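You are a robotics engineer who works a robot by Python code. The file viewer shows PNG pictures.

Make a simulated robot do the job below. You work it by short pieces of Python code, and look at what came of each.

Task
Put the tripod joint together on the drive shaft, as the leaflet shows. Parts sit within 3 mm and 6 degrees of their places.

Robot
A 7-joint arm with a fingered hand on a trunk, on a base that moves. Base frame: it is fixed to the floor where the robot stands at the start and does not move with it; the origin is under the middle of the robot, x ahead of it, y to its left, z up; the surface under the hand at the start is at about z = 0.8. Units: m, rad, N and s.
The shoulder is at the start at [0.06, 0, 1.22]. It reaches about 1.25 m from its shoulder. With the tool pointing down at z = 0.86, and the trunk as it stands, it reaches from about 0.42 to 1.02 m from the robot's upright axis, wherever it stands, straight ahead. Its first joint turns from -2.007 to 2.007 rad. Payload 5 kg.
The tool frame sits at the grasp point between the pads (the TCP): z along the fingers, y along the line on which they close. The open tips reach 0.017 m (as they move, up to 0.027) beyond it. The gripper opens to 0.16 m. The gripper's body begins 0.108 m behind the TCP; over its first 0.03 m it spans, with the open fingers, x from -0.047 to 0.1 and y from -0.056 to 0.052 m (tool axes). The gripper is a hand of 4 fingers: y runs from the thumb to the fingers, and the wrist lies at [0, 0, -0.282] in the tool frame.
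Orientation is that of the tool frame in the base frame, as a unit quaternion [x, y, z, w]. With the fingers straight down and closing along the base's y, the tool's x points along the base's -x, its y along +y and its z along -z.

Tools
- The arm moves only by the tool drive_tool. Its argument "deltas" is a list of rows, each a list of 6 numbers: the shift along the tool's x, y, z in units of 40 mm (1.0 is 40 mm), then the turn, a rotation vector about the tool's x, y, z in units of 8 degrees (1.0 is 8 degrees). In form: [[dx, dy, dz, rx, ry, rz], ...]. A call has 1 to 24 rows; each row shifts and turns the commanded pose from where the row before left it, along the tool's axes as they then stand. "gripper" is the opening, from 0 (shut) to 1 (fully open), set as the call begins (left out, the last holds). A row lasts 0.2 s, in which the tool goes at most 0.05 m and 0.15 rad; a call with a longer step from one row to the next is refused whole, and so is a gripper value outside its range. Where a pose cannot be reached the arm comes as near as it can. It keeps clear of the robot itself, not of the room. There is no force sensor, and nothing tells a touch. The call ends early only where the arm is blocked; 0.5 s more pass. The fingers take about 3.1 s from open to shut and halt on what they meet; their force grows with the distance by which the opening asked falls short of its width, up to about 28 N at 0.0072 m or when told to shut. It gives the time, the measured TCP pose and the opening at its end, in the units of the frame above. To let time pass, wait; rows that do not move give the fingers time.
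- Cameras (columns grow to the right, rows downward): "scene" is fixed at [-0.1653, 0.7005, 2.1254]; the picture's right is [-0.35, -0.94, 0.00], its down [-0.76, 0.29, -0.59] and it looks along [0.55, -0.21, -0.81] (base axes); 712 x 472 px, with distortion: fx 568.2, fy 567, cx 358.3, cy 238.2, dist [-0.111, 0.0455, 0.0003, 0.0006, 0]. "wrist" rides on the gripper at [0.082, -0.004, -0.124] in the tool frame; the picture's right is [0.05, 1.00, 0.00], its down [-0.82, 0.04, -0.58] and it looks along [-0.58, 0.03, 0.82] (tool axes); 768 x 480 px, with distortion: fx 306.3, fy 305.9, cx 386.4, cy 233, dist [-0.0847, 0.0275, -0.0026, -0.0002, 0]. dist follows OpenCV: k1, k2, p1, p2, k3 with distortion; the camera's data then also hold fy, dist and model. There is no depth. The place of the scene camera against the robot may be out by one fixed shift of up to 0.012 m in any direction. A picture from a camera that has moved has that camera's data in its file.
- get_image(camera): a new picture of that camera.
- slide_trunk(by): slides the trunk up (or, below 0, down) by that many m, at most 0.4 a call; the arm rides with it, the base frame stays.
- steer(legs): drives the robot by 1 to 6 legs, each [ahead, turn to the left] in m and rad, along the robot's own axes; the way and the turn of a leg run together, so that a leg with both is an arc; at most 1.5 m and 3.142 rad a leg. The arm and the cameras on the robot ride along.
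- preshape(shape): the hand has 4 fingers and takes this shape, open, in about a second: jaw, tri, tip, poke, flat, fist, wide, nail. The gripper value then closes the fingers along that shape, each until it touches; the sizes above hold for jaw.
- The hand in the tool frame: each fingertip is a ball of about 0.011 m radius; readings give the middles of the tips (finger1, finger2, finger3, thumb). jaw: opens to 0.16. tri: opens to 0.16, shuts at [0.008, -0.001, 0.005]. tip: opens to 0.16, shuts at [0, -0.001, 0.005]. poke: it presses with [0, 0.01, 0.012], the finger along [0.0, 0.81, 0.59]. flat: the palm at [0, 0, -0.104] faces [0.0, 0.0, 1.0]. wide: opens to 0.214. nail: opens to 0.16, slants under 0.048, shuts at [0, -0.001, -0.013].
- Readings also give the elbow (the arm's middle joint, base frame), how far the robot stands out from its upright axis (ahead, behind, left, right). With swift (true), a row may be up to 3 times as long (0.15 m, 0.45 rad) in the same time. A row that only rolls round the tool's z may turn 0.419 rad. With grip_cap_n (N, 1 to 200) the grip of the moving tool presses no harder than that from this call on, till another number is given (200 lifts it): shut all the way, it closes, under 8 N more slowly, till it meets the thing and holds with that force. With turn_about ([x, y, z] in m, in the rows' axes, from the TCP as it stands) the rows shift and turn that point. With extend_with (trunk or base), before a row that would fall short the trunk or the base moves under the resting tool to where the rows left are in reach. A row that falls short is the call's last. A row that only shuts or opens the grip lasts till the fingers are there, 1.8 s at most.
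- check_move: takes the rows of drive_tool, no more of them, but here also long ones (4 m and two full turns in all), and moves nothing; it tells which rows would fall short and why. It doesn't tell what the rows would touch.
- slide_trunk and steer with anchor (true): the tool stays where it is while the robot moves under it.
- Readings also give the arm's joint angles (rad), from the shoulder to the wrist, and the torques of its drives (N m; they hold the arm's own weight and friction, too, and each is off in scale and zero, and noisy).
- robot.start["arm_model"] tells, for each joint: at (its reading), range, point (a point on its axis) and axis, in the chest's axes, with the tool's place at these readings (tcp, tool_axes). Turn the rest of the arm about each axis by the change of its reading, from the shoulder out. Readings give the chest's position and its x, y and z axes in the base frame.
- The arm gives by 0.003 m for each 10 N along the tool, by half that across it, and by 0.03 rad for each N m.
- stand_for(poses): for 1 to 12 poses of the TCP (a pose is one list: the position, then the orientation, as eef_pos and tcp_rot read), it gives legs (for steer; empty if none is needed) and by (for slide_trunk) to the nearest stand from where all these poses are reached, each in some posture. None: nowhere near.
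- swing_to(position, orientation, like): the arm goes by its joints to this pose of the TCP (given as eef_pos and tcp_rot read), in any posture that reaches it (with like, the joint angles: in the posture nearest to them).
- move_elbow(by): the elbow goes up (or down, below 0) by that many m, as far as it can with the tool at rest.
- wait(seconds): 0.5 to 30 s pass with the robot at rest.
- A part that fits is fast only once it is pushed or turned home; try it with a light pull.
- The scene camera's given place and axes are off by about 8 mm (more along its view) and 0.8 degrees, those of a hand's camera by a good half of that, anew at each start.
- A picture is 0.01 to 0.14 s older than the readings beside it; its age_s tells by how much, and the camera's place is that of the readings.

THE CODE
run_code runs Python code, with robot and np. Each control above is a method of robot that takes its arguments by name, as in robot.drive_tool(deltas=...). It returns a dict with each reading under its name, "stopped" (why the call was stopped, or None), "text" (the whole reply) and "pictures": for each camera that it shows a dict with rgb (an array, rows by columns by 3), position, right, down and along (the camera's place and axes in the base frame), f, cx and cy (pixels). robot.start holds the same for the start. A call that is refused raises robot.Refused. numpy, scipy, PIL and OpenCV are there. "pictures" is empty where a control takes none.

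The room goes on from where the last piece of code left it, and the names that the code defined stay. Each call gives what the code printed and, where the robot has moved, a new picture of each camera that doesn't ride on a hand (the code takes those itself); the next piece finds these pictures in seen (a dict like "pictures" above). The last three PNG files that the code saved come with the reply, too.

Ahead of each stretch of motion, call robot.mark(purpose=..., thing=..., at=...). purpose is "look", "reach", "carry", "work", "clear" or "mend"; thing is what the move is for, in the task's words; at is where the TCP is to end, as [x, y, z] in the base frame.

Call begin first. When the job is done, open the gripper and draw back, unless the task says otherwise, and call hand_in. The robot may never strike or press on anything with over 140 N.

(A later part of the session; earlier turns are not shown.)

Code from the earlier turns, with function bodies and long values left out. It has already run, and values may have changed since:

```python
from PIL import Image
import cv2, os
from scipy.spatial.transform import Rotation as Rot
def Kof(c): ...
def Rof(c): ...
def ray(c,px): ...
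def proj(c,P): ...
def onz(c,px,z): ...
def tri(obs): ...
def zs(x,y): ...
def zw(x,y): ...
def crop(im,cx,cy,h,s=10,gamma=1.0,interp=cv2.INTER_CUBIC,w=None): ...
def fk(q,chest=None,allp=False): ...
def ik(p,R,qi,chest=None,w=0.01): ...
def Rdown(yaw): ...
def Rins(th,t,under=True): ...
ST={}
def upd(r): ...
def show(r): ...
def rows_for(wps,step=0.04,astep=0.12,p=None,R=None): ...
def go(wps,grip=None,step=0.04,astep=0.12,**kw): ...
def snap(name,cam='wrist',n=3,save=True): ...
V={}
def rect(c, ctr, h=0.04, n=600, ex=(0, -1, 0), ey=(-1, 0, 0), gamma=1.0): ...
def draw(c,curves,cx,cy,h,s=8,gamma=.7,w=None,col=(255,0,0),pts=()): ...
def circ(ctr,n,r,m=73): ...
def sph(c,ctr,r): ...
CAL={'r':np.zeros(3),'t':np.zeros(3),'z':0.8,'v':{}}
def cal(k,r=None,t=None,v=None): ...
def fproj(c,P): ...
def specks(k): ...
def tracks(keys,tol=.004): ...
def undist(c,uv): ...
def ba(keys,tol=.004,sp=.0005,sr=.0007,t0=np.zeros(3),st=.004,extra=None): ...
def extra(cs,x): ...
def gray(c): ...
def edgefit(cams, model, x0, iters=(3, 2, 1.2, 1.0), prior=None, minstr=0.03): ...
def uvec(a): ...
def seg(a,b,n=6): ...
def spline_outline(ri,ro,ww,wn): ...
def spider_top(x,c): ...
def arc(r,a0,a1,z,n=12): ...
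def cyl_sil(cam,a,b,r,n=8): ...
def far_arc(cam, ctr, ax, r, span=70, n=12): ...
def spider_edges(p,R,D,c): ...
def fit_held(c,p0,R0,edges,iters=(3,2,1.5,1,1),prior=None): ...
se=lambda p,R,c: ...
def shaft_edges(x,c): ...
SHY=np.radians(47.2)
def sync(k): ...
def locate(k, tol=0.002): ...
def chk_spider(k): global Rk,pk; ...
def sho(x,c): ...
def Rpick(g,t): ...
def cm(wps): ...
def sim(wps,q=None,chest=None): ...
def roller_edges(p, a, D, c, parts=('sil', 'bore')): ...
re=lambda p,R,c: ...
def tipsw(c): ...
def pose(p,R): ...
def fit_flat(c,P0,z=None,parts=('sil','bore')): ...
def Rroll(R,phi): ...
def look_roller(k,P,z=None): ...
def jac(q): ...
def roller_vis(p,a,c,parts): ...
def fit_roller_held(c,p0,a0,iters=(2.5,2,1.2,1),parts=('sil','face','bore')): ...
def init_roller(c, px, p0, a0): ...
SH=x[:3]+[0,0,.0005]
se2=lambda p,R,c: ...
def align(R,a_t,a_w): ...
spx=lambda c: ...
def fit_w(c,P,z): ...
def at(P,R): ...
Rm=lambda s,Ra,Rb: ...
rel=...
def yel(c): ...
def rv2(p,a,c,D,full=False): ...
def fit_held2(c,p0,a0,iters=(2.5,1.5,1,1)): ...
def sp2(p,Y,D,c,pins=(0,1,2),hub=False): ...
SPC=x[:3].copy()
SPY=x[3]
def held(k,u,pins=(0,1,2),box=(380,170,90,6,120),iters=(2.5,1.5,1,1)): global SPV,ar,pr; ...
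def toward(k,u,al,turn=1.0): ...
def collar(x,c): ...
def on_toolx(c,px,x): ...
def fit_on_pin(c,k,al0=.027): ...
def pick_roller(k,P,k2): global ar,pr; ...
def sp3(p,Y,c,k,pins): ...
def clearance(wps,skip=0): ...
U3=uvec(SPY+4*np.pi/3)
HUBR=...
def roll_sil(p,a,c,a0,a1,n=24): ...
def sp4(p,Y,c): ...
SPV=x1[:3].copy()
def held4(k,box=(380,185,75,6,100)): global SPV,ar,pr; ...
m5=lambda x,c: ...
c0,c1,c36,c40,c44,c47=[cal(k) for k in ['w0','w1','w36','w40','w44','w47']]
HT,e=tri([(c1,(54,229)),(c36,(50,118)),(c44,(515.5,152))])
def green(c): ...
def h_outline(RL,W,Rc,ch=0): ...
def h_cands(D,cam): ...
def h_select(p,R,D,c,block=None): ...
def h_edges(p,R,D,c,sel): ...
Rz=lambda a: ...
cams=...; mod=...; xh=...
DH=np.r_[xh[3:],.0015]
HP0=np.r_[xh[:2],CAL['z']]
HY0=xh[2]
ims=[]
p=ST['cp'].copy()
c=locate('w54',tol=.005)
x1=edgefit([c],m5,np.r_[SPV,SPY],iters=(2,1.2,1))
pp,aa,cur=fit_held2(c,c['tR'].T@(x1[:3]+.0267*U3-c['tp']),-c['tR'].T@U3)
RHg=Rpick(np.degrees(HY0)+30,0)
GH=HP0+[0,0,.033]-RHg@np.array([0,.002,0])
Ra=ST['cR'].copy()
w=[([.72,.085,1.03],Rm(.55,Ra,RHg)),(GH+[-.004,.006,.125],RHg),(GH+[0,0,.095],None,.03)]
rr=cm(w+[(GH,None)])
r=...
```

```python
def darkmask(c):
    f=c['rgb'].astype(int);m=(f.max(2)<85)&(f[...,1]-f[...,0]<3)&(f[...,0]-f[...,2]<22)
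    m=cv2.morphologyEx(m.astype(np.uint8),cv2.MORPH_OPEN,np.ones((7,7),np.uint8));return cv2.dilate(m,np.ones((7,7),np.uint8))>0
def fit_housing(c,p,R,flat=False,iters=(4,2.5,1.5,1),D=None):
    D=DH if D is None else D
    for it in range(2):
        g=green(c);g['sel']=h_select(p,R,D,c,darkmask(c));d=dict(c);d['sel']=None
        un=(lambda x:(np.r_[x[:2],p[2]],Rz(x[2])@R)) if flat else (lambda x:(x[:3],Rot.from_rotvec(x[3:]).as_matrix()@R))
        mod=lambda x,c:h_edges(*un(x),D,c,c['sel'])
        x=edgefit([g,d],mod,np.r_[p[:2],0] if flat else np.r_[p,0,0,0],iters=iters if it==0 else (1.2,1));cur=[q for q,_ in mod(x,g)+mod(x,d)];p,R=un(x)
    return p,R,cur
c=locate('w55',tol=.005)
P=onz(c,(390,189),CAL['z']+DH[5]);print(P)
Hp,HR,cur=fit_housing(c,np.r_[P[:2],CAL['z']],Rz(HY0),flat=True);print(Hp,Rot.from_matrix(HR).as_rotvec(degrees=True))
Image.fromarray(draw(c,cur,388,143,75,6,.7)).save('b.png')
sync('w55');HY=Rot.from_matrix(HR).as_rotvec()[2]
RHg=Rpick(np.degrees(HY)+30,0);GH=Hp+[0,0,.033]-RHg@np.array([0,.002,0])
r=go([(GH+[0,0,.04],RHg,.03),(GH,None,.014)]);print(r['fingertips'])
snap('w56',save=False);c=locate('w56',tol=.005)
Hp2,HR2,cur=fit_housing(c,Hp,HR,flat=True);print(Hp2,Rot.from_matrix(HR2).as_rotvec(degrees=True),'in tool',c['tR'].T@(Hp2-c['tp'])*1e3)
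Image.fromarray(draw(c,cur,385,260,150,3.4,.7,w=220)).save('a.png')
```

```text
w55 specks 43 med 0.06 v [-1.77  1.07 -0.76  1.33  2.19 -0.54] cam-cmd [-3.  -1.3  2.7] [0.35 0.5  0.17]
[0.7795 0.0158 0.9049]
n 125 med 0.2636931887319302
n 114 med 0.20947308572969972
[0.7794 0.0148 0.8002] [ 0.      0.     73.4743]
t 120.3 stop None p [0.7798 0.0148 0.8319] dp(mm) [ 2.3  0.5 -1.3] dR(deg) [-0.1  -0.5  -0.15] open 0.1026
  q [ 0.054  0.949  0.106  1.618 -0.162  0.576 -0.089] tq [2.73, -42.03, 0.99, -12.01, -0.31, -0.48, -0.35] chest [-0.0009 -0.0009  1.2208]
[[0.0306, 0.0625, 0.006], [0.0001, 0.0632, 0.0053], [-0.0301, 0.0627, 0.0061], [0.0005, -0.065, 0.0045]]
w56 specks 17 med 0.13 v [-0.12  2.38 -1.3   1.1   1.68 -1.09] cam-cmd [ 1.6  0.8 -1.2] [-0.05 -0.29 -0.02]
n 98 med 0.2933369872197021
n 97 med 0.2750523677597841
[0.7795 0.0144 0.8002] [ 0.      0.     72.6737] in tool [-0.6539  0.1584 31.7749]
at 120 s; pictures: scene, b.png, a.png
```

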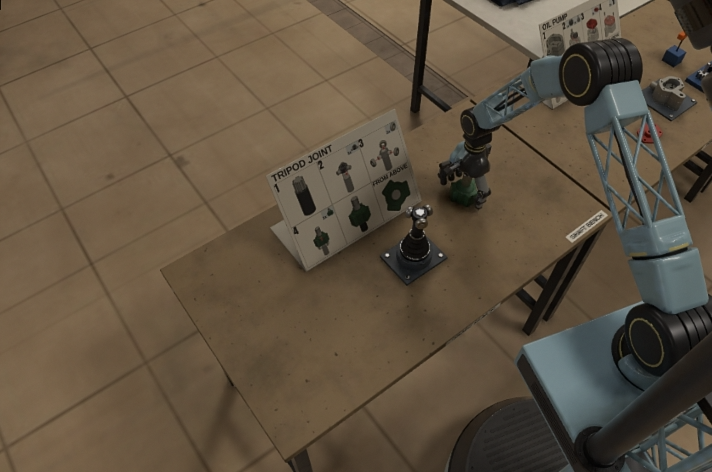

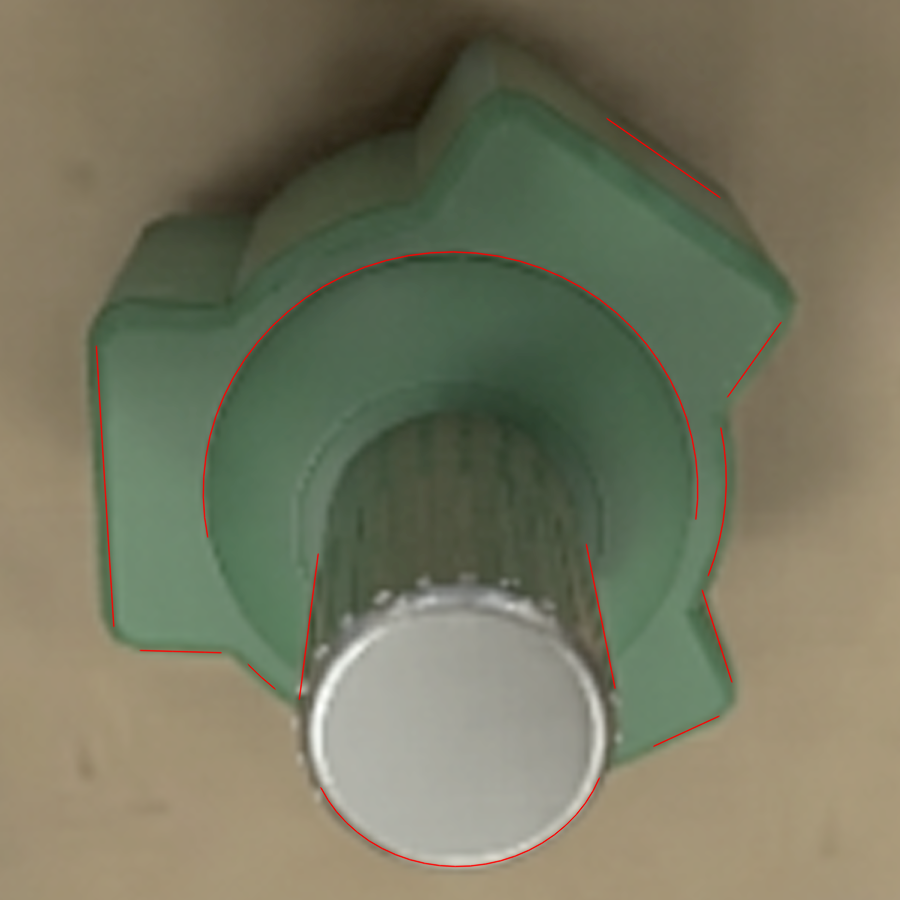

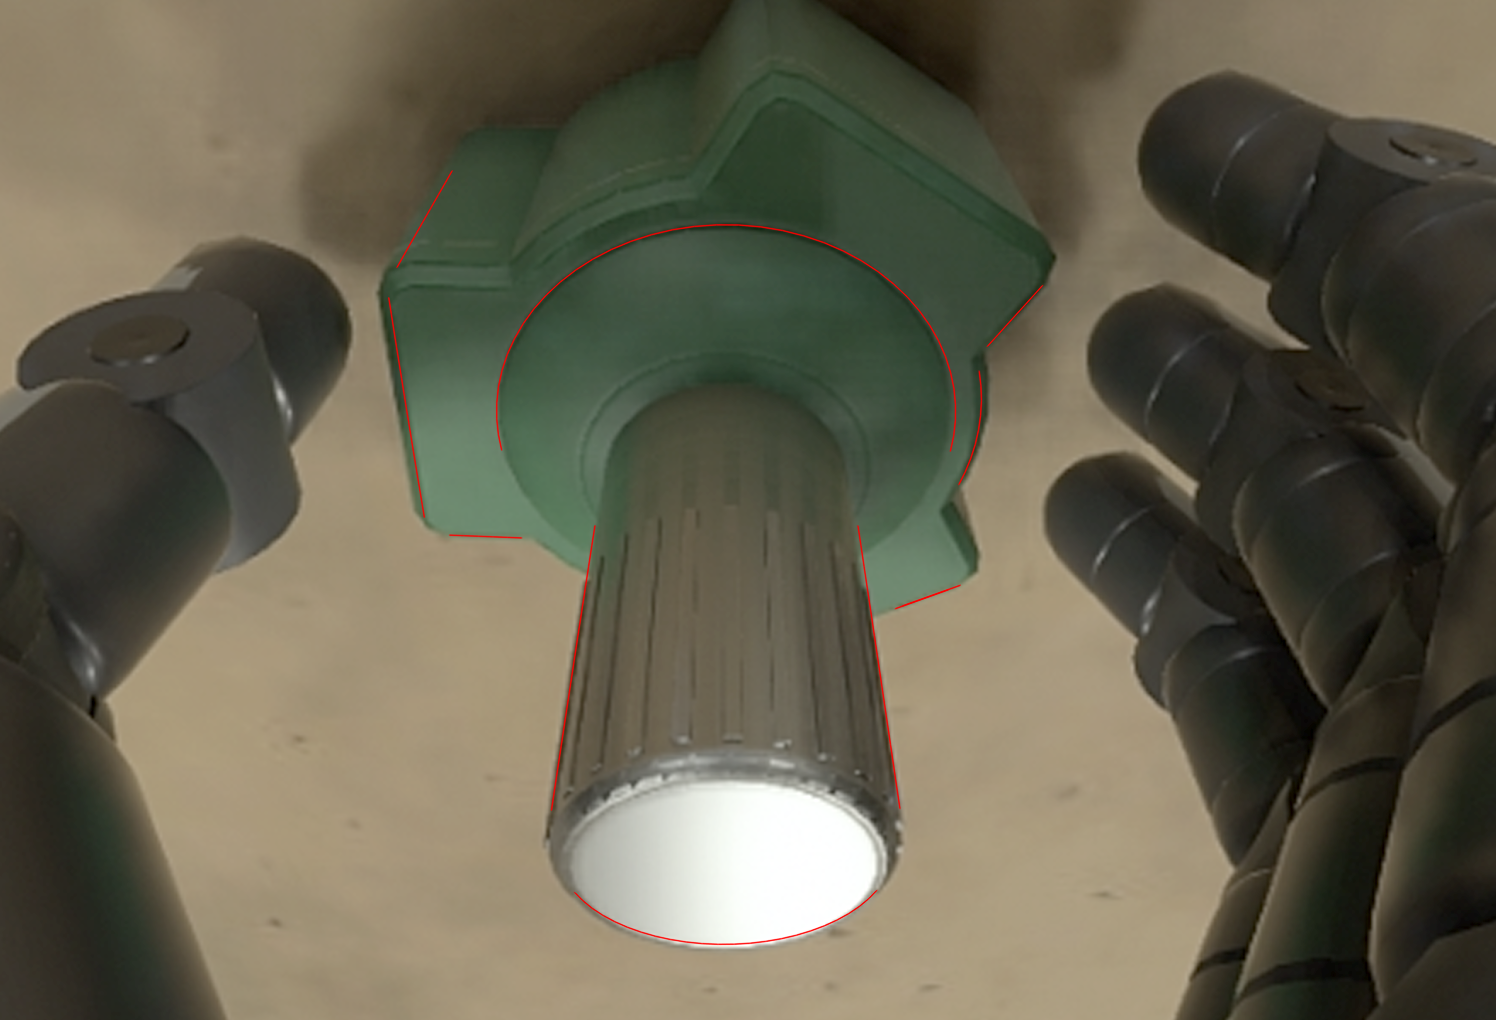

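```python
sync('w56');Hp=Hp2;HR=Rz(np.radians(72.9))
p=ST['cp']+ST['cR']@np.array([-.0005,-.001,0])
r=go([(p,None)]*9,grip=0);print(r['fingertips'])
snap('w57',save=False)
robot.mark(purpose='carry',thing='housing',at=(SPC+[0,0,.006]).tolist())
r=go([(p+[0,0,.006],None,.003),(p+[0,0,.03],None,.012)]);print(r['fingertips'])
snap('w58',save=False)
Image.fromarray(np.hstack([crop(V[k]['rgb'],385,250,150,2.8,.7,w=150) for k in ['w57','w58']])).save('a.png')
```

```text
t 122.6 stop None p [0.7793 0.013  0.831 ] dp(mm) [ 1.1 -1.4 -1. ] dR(deg) [ 0.01 -0.12 -0.13] open 0.0687
  q [ 0.056  0.949  0.108  1.621 -0.164  0.572 -0.091] tq [2.83, -42.79, 1.05, -11.9, -0.31, -0.26, -0.35] chest [-0.0007 -0.0009  1.2208]
[[0.0293, 0.0439, 0.0062], [0.0004, 0.0409, 0.0069], [-0.0299, 0.041, 0.0054], [0.0002, -0.0498, 0.005]]
t 124.1 stop None p [0.7794 0.0129 0.863 ] dp(mm) [ 1.2 -1.5  1. ] dR(deg) [-0.06 -0.21 -0.13] open 0.0687
  q [ 0.061  0.901  0.113  1.635 -0.157  0.607 -0.096] tq [2.45, -48.54, 1.08, -16.07, -0.36, -0.4, -0.35] chest [0.0002 0.0005 1.2191]
[[0.0297, 0.0428, 0.0057], [0.0004, 0.0409, 0.0069], [-0.0299, 0.041, 0.0054], [0.0002, -0.0498, 0.005]]
at 124 s; pictures: scene, a.png
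```

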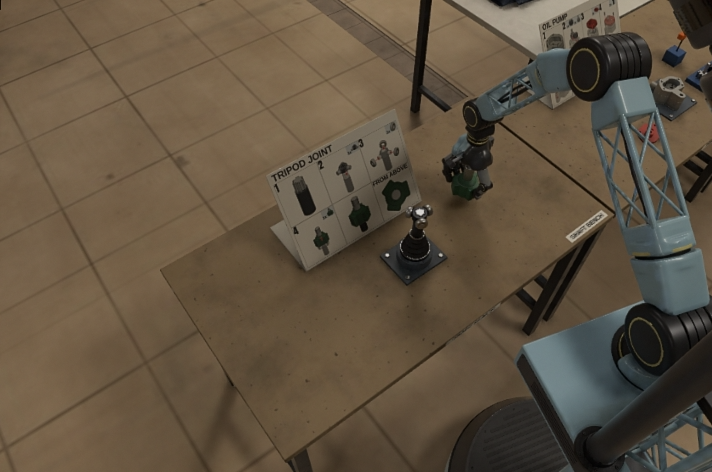

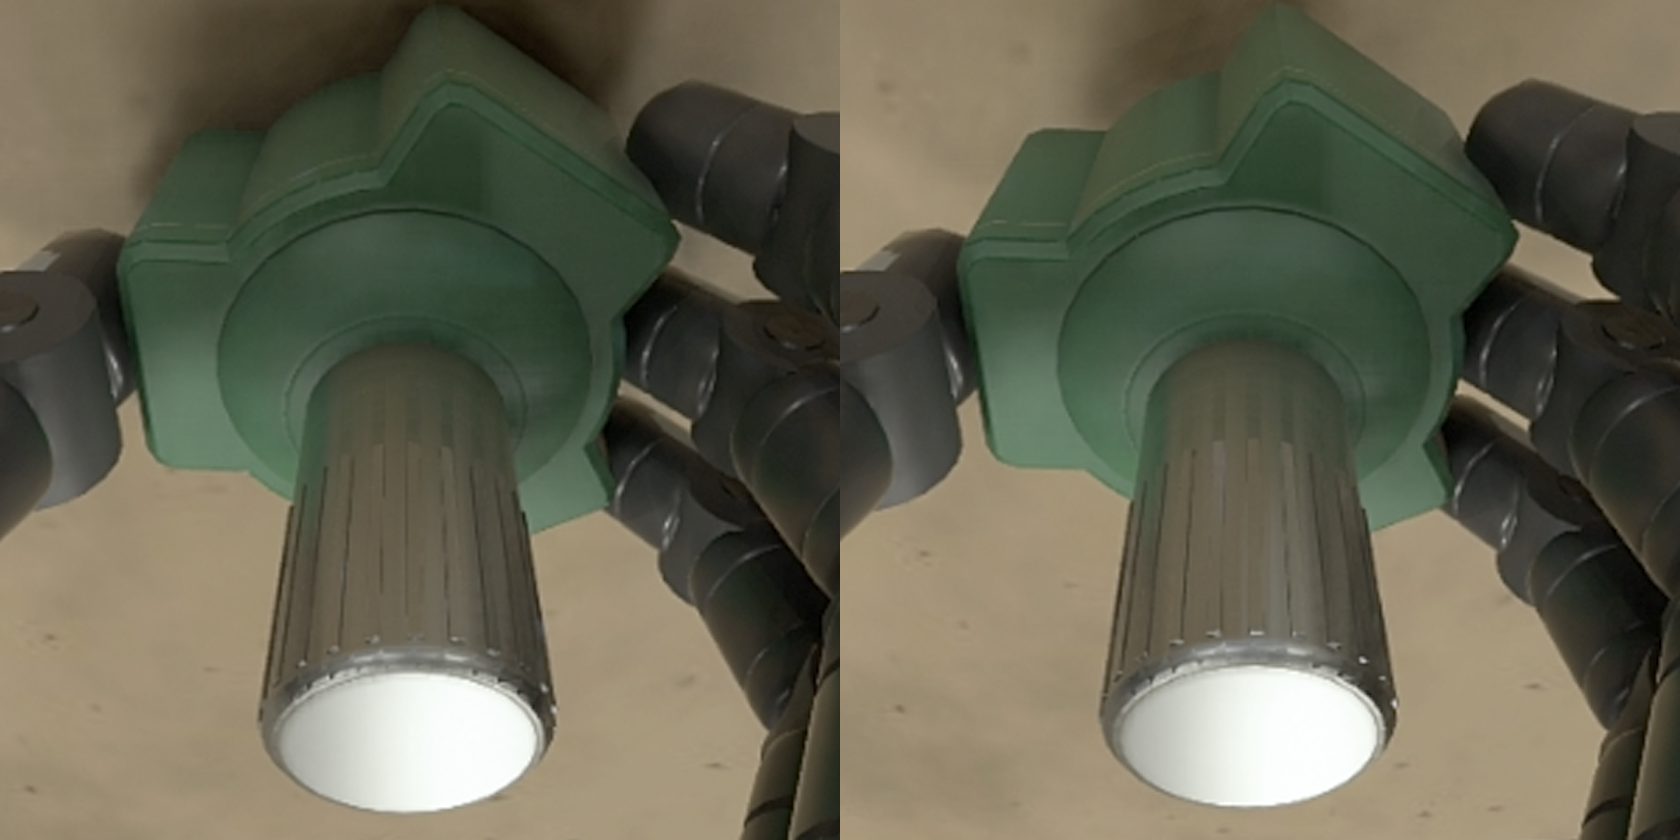

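```python
def darkmask(c):
    f=cv2.GaussianBlur(c['rgb'].astype(np.float32),(0,0),1.0);m=(f.max(2)<75)&(f[...,1]-f[...,0]<2.5)&((f[...,0]-f[...,2])/(f.mean(2)+5)<.22)
    m=cv2.morphologyEx(m.astype(np.uint8),cv2.MORPH_OPEN,np.ones((9,9),np.uint8));return cv2.dilate(m,np.ones((11,11),np.uint8))>0
def h_edges(p,R,D,c,sel):
    cam=R.T@(c['position']-p);RL,W,Rc,H,rs,Ht,rc,ch,rtop,Hc=D
    if c['name']=='green':
        C=h_cands(D[:8],cam);return [(p+C[i][j]@R.T,0) for i,j in sel]
    a=np.degrees(np.arctan2(cam[1],cam[0]))
    E=[arc(rc,a-105,a+105,Hc,44),arc(rtop,a-75,a+75,Ht,30),arc(rtop+.0003,a+145,a+215,Ht-.0002,14)]+cyl_sil(cam,np.array([0,0,H+.036]),np.array([0,0,Ht-.005]),rs,10)
    return [(p+e@R.T,0) for e in E]
_hs=h_select
h_select=lambda p,R,D,c,block=None:_hs(p,R,D[:8],c,block)
c55,c56=cal('w55'),cal('w56')
xh=np.r_[Hp[:2],np.radians(72.9),DH[:7],.002,.0123,DH[3],0,0,0,0]
for it in range(2):
    cams=[]
    for c in (c1,c36,c40,c44,c55,c56):
        g=green(c);g['sel']=h_select(np.r_[xh[:2],CAL['z']],Rz(xh[2]),xh[3:13],c,darkmask(c));d=dict(c);d['sel']=None
        g['o']=d['o']={'w55':13,'w56':15}.get(c['name']);cams+=[g,d]
    mod=lambda x,c:h_edges(np.r_[x[:2]+(x[c['o']:c['o']+2] if c['o'] else 0),CAL['z']],Rz(x[2]),x[3:13],c,c['sel'])
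    xh=edgefit(cams,mod,xh,iters=(2.5,1.5,1),prior=np.r_[np.full(13,.01),np.full(4,.0003)]);print(xh*1e3,np.degrees(xh[2]))
DH=xh[3:13].copy();Hp=np.r_[xh[:2]+xh[15:17],CAL['z']];HR=Rz(xh[2])
hp=c56['tR'].T@(Hp-c56['tp']);hR=c56['tR'].T@HR;hR0=hR.copy();print('start',hp*1e3)
def held_h(c,iters=(4,2.5,1.5,1)):
    global hp,hR
    p,R,cur=fit_housing(c,c['tp']+c['tR']@hp,c['tR']@hR,iters=iters);hp=c['tR'].T@(p-c['tp']);hR=c['tR'].T@R
    print(c['name'],'in hand',hp*1e3,np.degrees(Rot.from_matrix(hR@hR0.T).as_rotvec()));return p,R,cur
held_h(c56);hp=hp+[0,.0012,-.0006]
locate('w57',tol=.005);held_h(cal('w57'),(6,3,1.5,1));locate('w58',tol=.005);p,R,cur=held_h(cal('w58'))
Image.fromarray(draw(cal('w58'),cur,385,250,160,4,.7,w=170)).save('a.png')
```

```text
n 1038 med 0.17861914480026755
[ 779.1091   14.9643 1272.9176   40.3717   39.7939   32.3007   47.3416   14.4261  105.3149   28.0475    2.2275   12.7633   46.5347    0.2765
   -0.0822    0.2174   -0.3513] 72.93280773101313
n 1052 med 0.156866769310209
[ 779.0872   15.0038 1269.1775   40.4473   40.4108   32.451    47.1552   14.4238  105.3512   28.0264    2.1907   12.7491   46.5655    0.2497
   -0.0806    0.2184   -0.3505] 72.71851458040065
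start [-0.4045 -0.0023 31.7736]
n 171 med 0.18663539879782845
n 166 med 0.18542067980293386
w56 in hand [-0.1529 -0.0704 31.7484] [ 0.0655  0.2019 -0.1334]
w57 specks 17 med 0.09 v [-1.13  2.05 -0.67  0.7   2.29 -0.62] cam-cmd [ 0.4 -0.3 -0.8] [-0.01 -0.08  0.04]
n 133 med 0.16899668628371825
n 131 med 0.16194523648180323
w57 in hand [ 0.8002  0.4316 30.9497] [ 0.1648  0.2212 -0.2995]
w58 specks 24 med 0.06 v [ 0.25  0.63 -0.7   0.24  0.59 -0.93] cam-cmd [ 0.1 -1.1  0.2] [0.02 0.02 0.02]
n 149 med 0.18132227246007432
n 154 med 0.16341479081932211
w58 in hand [ 0.7984  0.2293 31.4474] [ 0.3291  0.0909 -0.3507]
at 124 s; pictures: a.png
```

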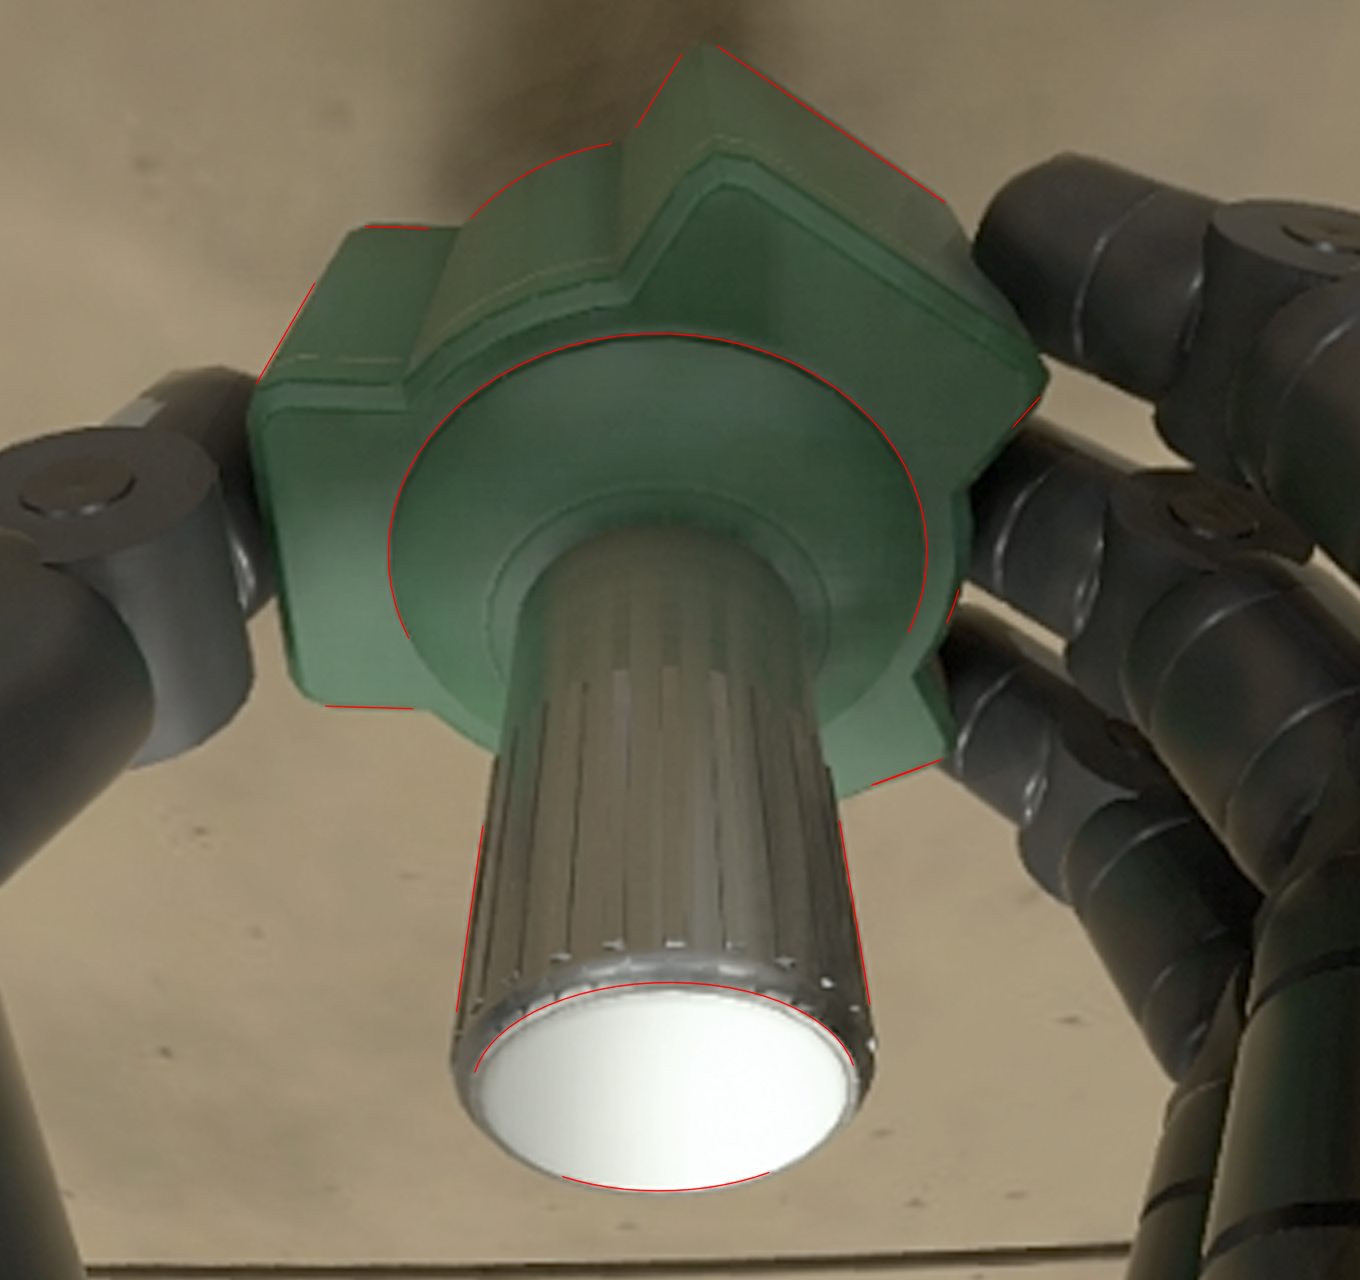

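```python
sync('w58')
RT=Rz(SPY)@hR.T;ZTOP=SPC[2]+.0158
hat=lambda P,R:(np.array(P)-R@hp,R)
Ra=ST['cR'].copy()
Pv=np.r_[SPC[:2],ZTOP+.02]+.052*uvec(np.radians(257))+.025*uvec(np.radians(347))
w=[(np.array([.768,.03,.97]),Rm(.3,Ra,RT),.038),(np.array([.715,.115,1.055]),Rm(.75,Ra,RT),.042),hat(Pv,RT)+(.03,)]
clearance(w);rr=cm(w)
r=go(w);print(r['fingertips'])
snap('w59');c=locate('w59',tol=.005);p,R,cur=held_h(c)
def sp6(p,Y,c,rolls=(0,1,2)):
    E=[(p+arc(HUBR,0,360,.011,60),0)]
    for k in rolls:
        u=uvec(Y+k*2*np.pi/3);E.append((roll_sil(p+.0267*u-[0,0,.0005],u,c,-100,100),0))
    return E
Image.fromarray(draw(c,cur+[q for q,_ in sp6(SPC,SPY,c)],360,110,110,5,.7,w=150)).save('a.png')
```

```text
clearance mm [shaft, housing, leaflet, table] [[134, -16, 61, 46], [98, 42, 62, 154], [40, 129, 87, 239]]
11 every row is in reach
fingertips at the last pose, as now bent (base frame): [[0.683, 0.211, 1.057], [0.674, 0.183, 1.057], [0.669, 0.153, 1.057], [0.586, 0.202, 1.058]]
t 126.8 stop None p [0.6335 0.1882 1.0638] dp(mm) [ 0.  -2.3  0.5] dR(deg) [-0.28  0.2  -0.38] open 0.0686
  q [-0.297  0.449  0.035  1.936 -0.038  0.756  0.579] tq [2.23, -36.11, 0.33, -17.87, -0.24, -0.36, -0.39] chest [0.0005 0.0005 1.219 ]
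[[0.0297, 0.0428, 0.0057], [0.0004, 0.0409, 0.0069], [-0.0299, 0.041, 0.0054], [0.0002, -0.0498, 0.005]]
w59 specks 31 med 0.1 v [ 0.14  0.64  0.57  0.7   0.14 -0.59] cam-cmd [ 1.  -0.3  0.5] [-0.17  0.26 -0.23]
n 164 med 0.17344012890832308
n 159 med 0.1693894531226506
w59 in hand [ 0.8202  0.276  31.3462] [ 0.3192 -0.2019 -0.3423]
at 127 s; pictures: scene, w59.png, a.png
```

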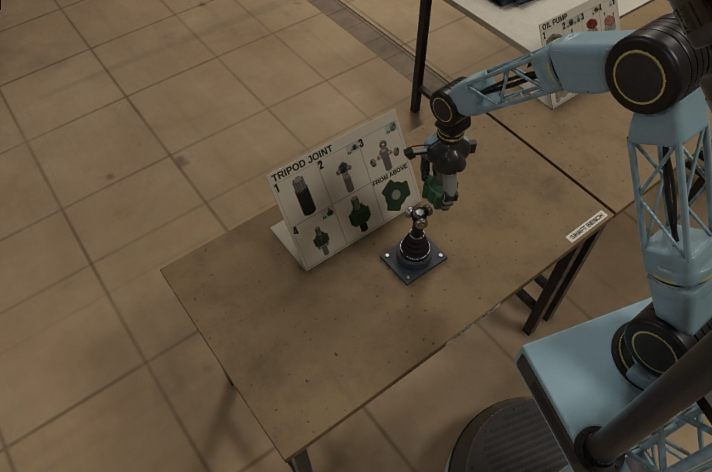

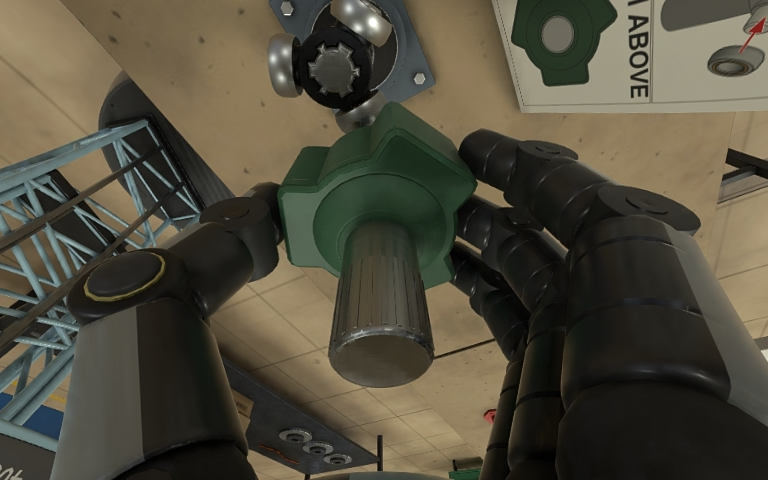

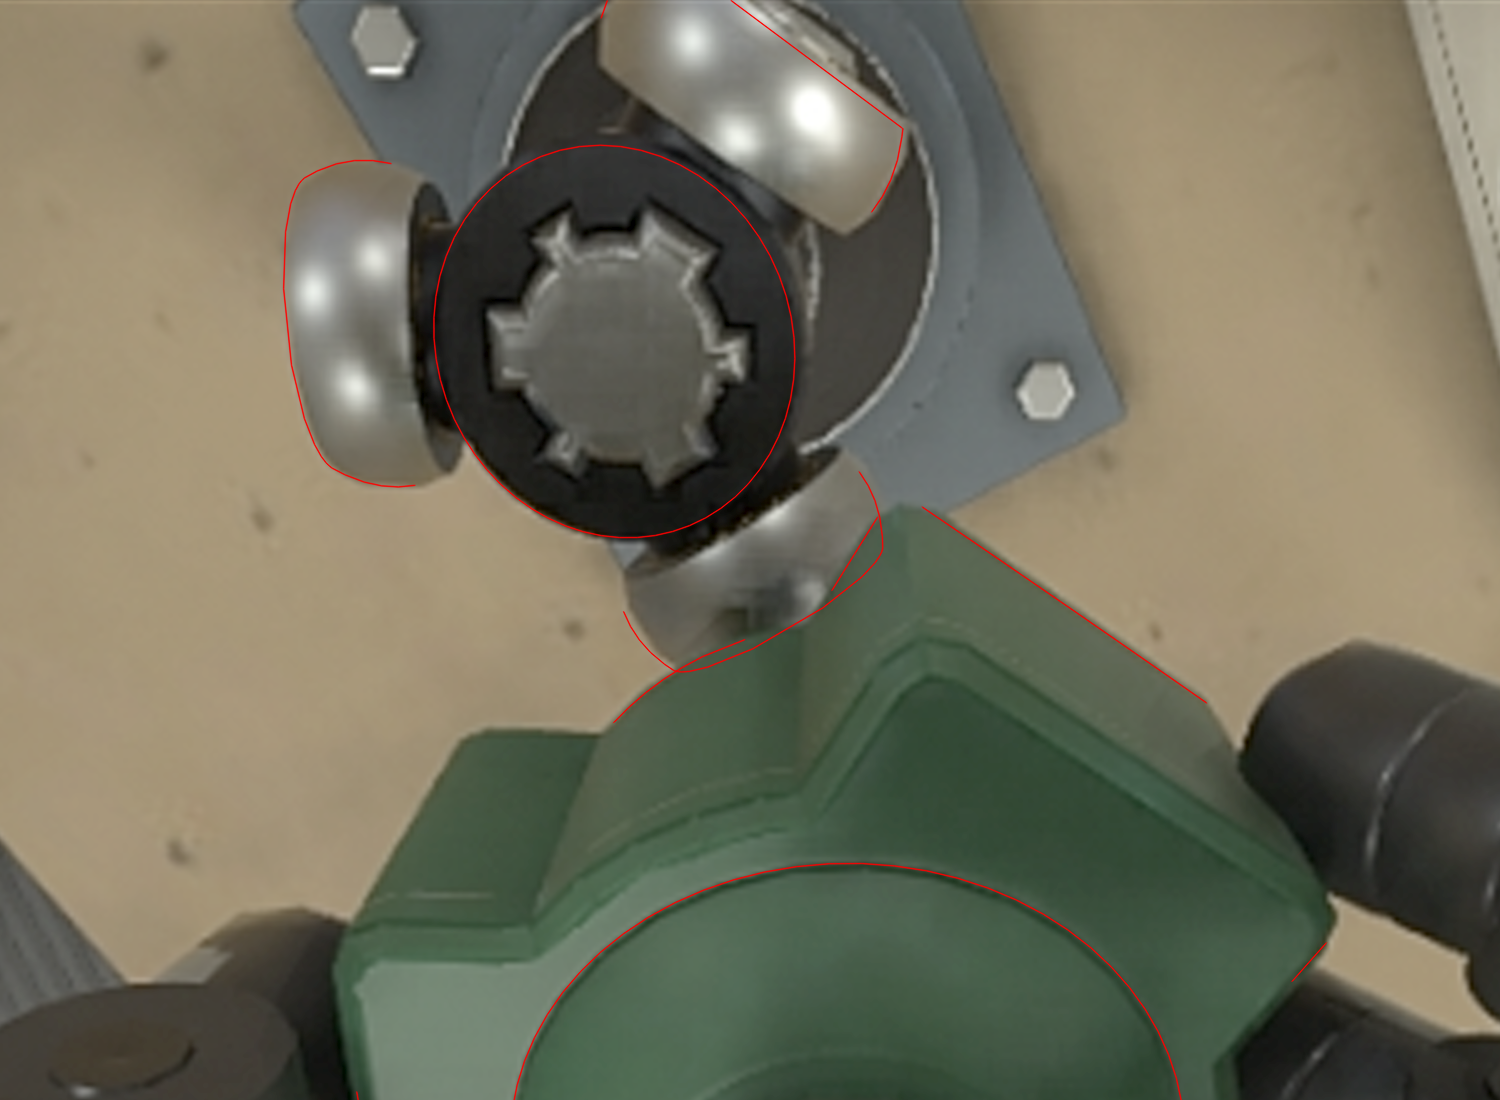

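```python
def m6(x,c):
    p=np.r_[x[:2],SPC[2]];u=[uvec(x[2]+k*2*np.pi/3) for k in range(3)]
    return [(p+arc(HUBR+.0004,195,262,.0104,16),0),(roll_sil(p+.0267*u[1]-[0,0,.0005],u[1],c,-100,100),0)]+[(np.r_[x[3:5],SH[2]-.0005]+q@Rz(SHY).T,0) for q in spline_outline(.0099,.0124,.0059,.0028)]
x=edgefit([c],m6,np.r_[SPC[:2],SPY,SH[:2]],iters=(1.5,1,1),prior=np.array([.0005,.0005,.01,.001,.001]));print((x[:2]-SPC[:2])*1e3,np.degrees(x[2]),(x[3:5]-SH[:2])*1e3)
TG=np.r_[(x[:2]+x[3:5])/2,ZTOP];print((TG[:2]-SPC[:2])*1e3)
sync('w59');RT=Rz(SPY)@hR.T
r=go([hat(TG+[.003,-.008,.014],RT)+(.025,),hat(TG+[0,0,.004],RT)+(.006,)])
def chk_h(k):
    snap(k,save=False);c=locate(k,tol=.004);p,R,cur=held_h(c)
    print('housing mouth - target mm',(p-TG)*1e3,'rot',np.degrees(Rot.from_matrix(R@Rz(-SPY)).as_rotvec()))
    Image.fromarray(draw(c,cur+[q for q,_ in sp6(SPC,SPY,c)],380,165,110,5,.7,w=150)).save('a.png');return p,R
p,R=chk_h('w60')
```

```text
n 107 med 0.21817502772942057
[ 0.2378 -0.1887] 47.1131350911112 [ 0.4357 -0.3056]
[ 0.446  -0.0434]
t 128.3 stop None p [0.6199 0.2468 1.0454] dp(mm) [-1.3  0.3 -1.8] dR(deg) [ 0.02 -0.3   0.18] open 0.0686
  q [-0.38   0.482  0.047  1.934 -0.044  0.71   0.668] tq [2.46, -36.77, -0.34, -17.67, -0.38, -0.37, -0.36] chest [0.0001 0.0008 1.2191]
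w60 specks 37 med 0.12 v [ 1.17  1.44  0.38  2.05 -0.51  1.3 ] cam-cmd [-0.7  1.2 -2.9] [ 0.11 -0.28  0.21]
n 133 med 0.17321880929219433
n 132 med 0.1878540973814137
w60 in hand [ 0.7899  0.2316 31.3545] [ 0.3533 -0.2542 -0.1474]
housing mouth - target mm [-0.5727  1.2199  1.142 ] rot [ 0.0727 -0.2383  0.0145]
at 128 s; pictures: scene, a.png
```

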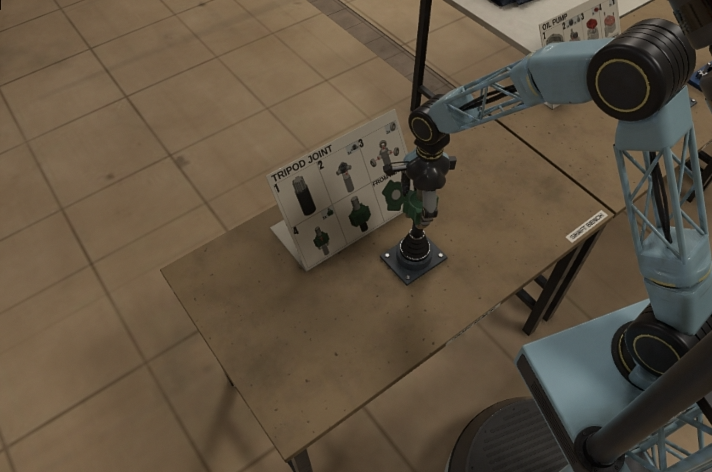

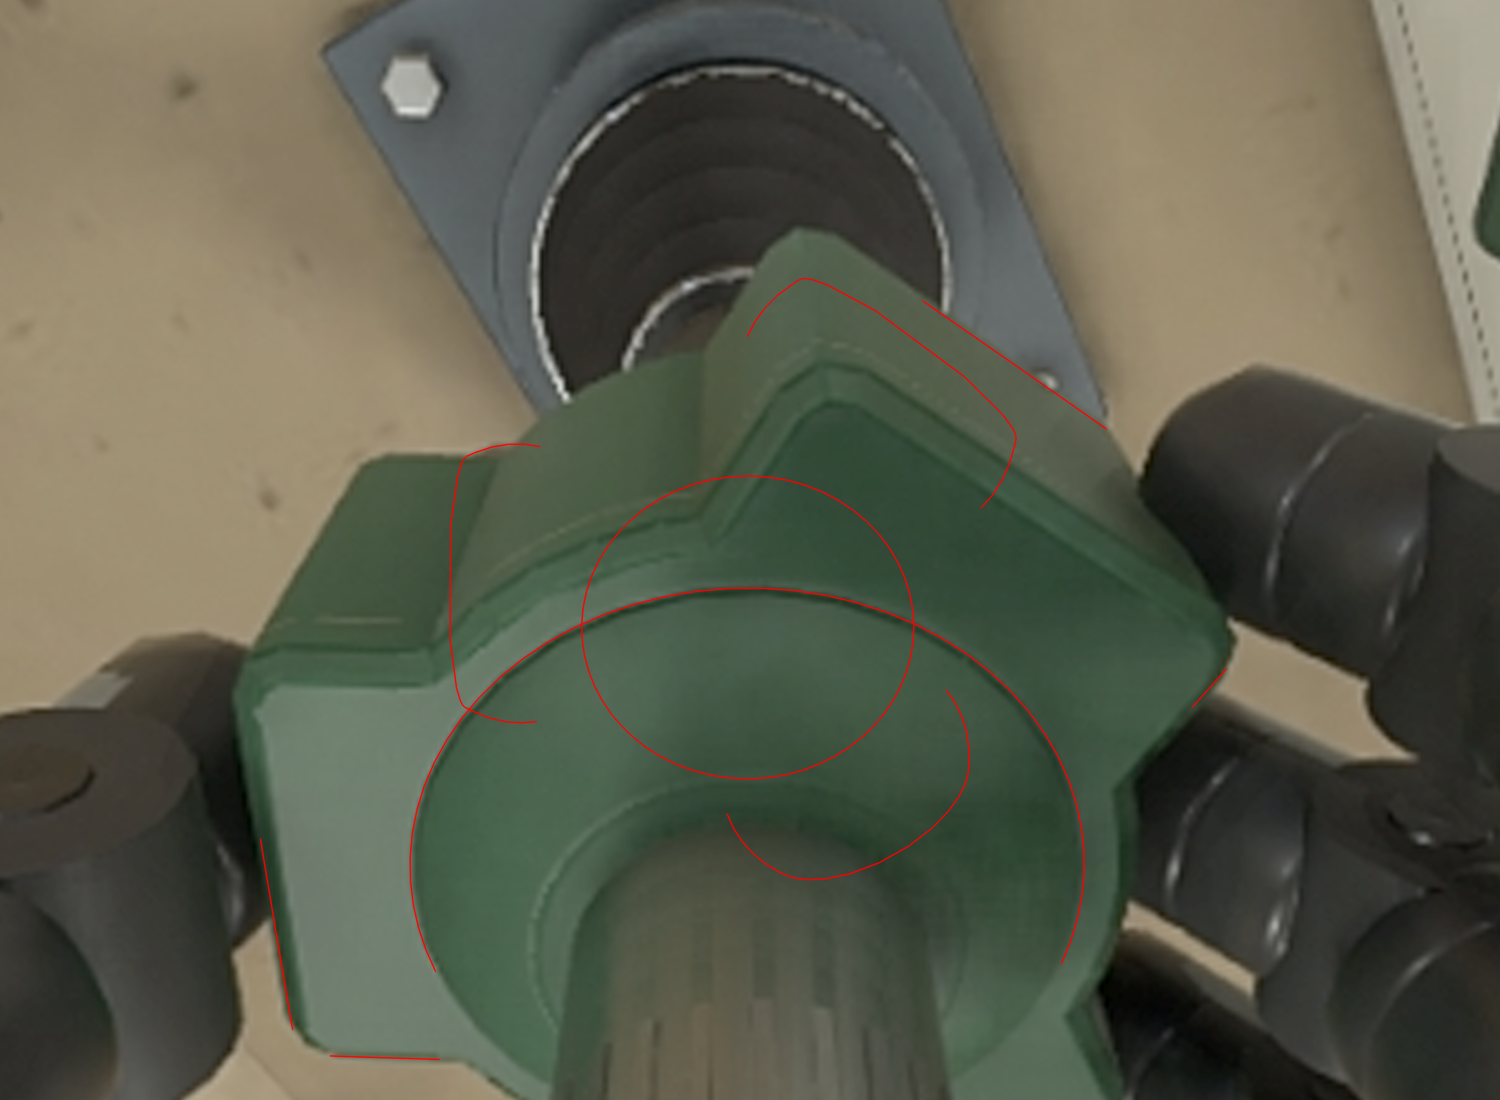

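```python
sync('w60');RT=Rm(.7,ST['cR'],Rz(SPY)@hR.T)
robot.mark(purpose='work',thing='housing',at=(TG+[0,0,-.012]).tolist())
r=go([hat(TG+[0,0,-.001],RT)+(.003,),hat(TG+[0,0,-.021],RT)+(.004,)]);print(r['fingertips'])
p,R=chk_h('w61')
```

```text
t 130.0 stop None p [0.6218 0.2459 1.0237] dp(mm) [ 0.6 -0.6  1.5] dR(deg) [-0.04 -0.18 -0.02] open 0.0686
  q [-0.38   0.513  0.044  1.939 -0.044  0.674  0.668] tq [2.28, -37.47, -0.06, -17.79, -0.31, -0.8, -0.38] chest [0.     0.0007 1.2191]
[[0.0297, 0.0428, 0.0057], [0.0004, 0.0409, 0.0069], [-0.0299, 0.041, 0.0054], [0.0002, -0.0498, 0.005]]
w61 specks 44 med 0.12 v [0.01 0.39 0.57 0.17 0.51 0.64] cam-cmd [1.  0.1 1. ] [ 0.09 -0.11 -0.01]
n 137 med 0.1560897019008212
n 136 med 0.17951755454534088
w61 in hand [ 0.7465  0.1554 31.4374] [ 0.4087 -0.2928 -0.1974]
housing mouth - target mm [  1.0109   0.136  -20.0909] rot [ 0.0813 -0.1197  0.0476]
at 130 s; pictures: scene, a.png
```

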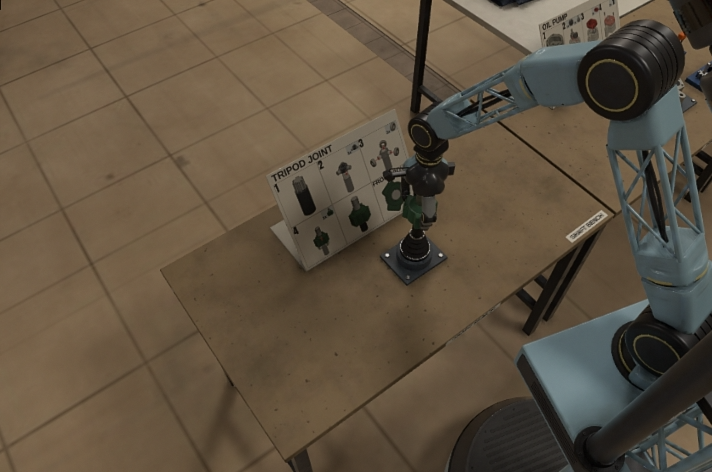

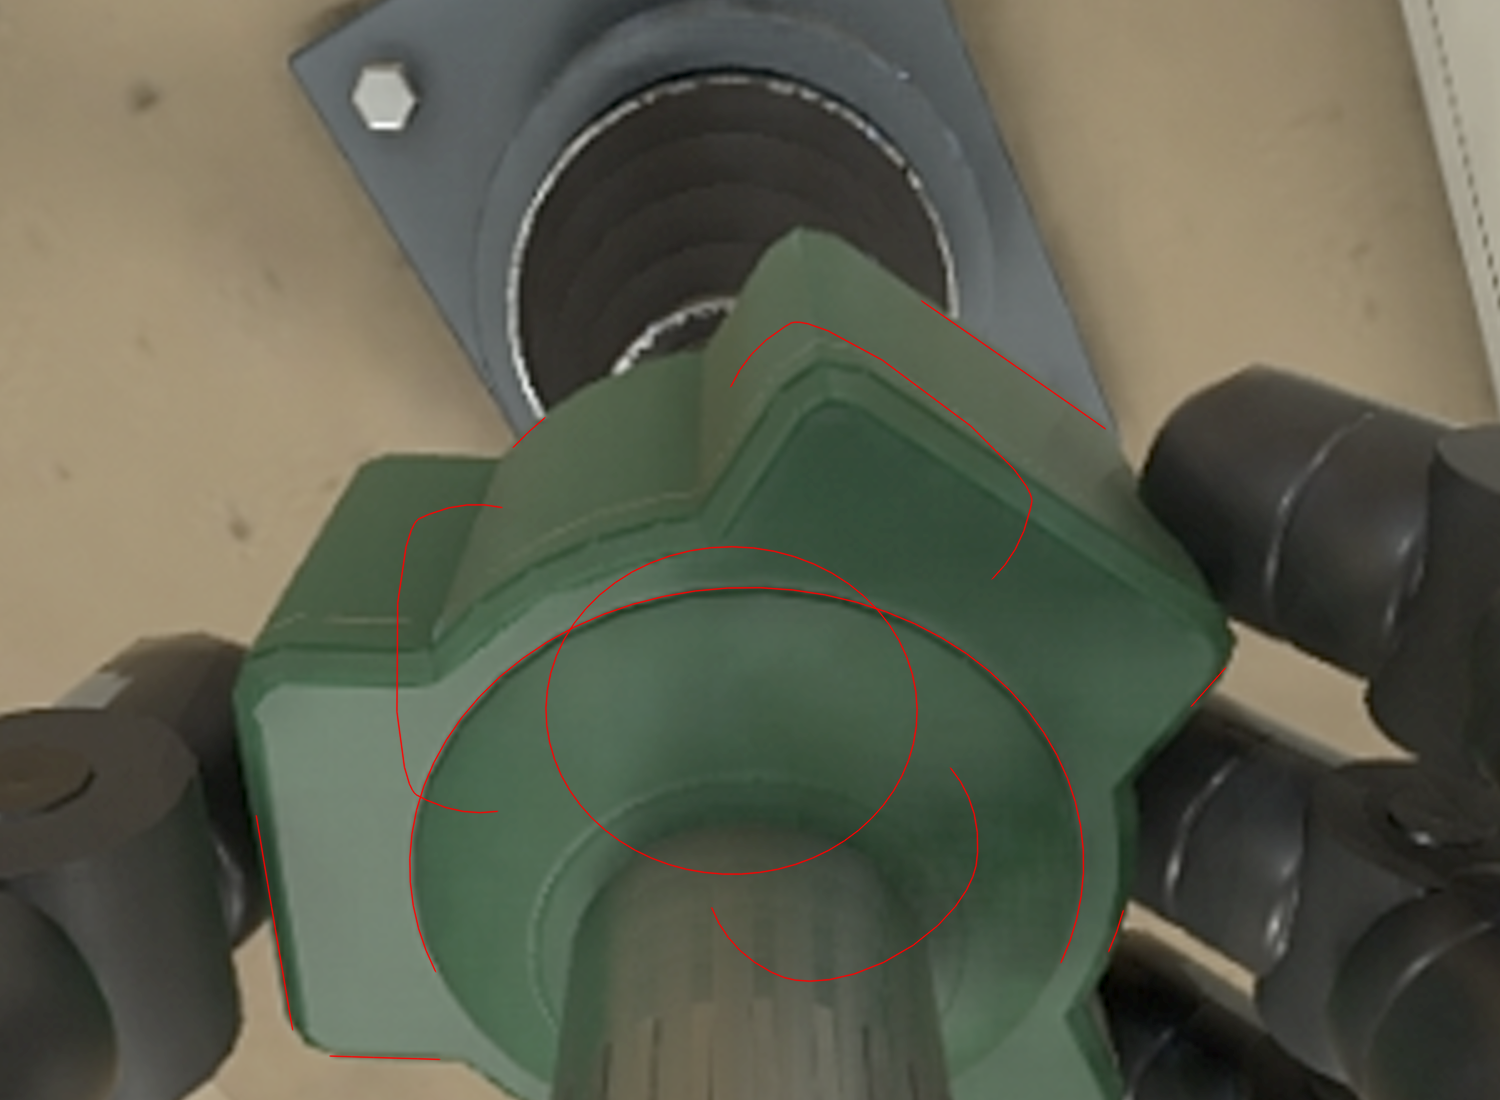

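```python
sync('w61')
r=go([hat(TG+[0.0003,0,-.036],ST['cR'])+(.005,),hat(TG+[0.0003,0,-.0455],ST['cR'])+(.0025,)]);print(r['fingertips'])
p,R=chk_h('w62')
```

```text
t 131.8 stop None p [0.6217 0.2464 1.0027] dp(mm) [ 0.2 -0.1  4.9] dR(deg) [-0.04 -0.   -0.26] open 0.0686
  q [-0.38   0.545  0.044  1.946 -0.045  0.639  0.668] tq [4.23, -28.85, -0.81, -11.94, -0.52, -0.44, -0.4] chest [0.0006 0.0002 1.2201]
[[0.0297, 0.0428, 0.0057], [0.0004, 0.0409, 0.0069], [-0.0299, 0.041, 0.0054], [0.0002, -0.0498, 0.005]]
w62 specks 42 med 0.08 v [ 0.44  1.58  0.42  0.78 -0.17 -0.48] cam-cmd [ 0.1 -0.   5.4] [ 0.07  0.02 -0.03]
n 122 med 0.1813210702170587
n 122 med 0.19091530693248504
w62 in hand [ 0.9521  0.1861 30.8853] [ 0.338  -0.0166 -0.2231]
housing mouth - target mm [  0.4104   0.213  -39.5751] rot [ 0.4039 -0.2268  0.0465]
at 132 s; pictures: scene, a.png
```

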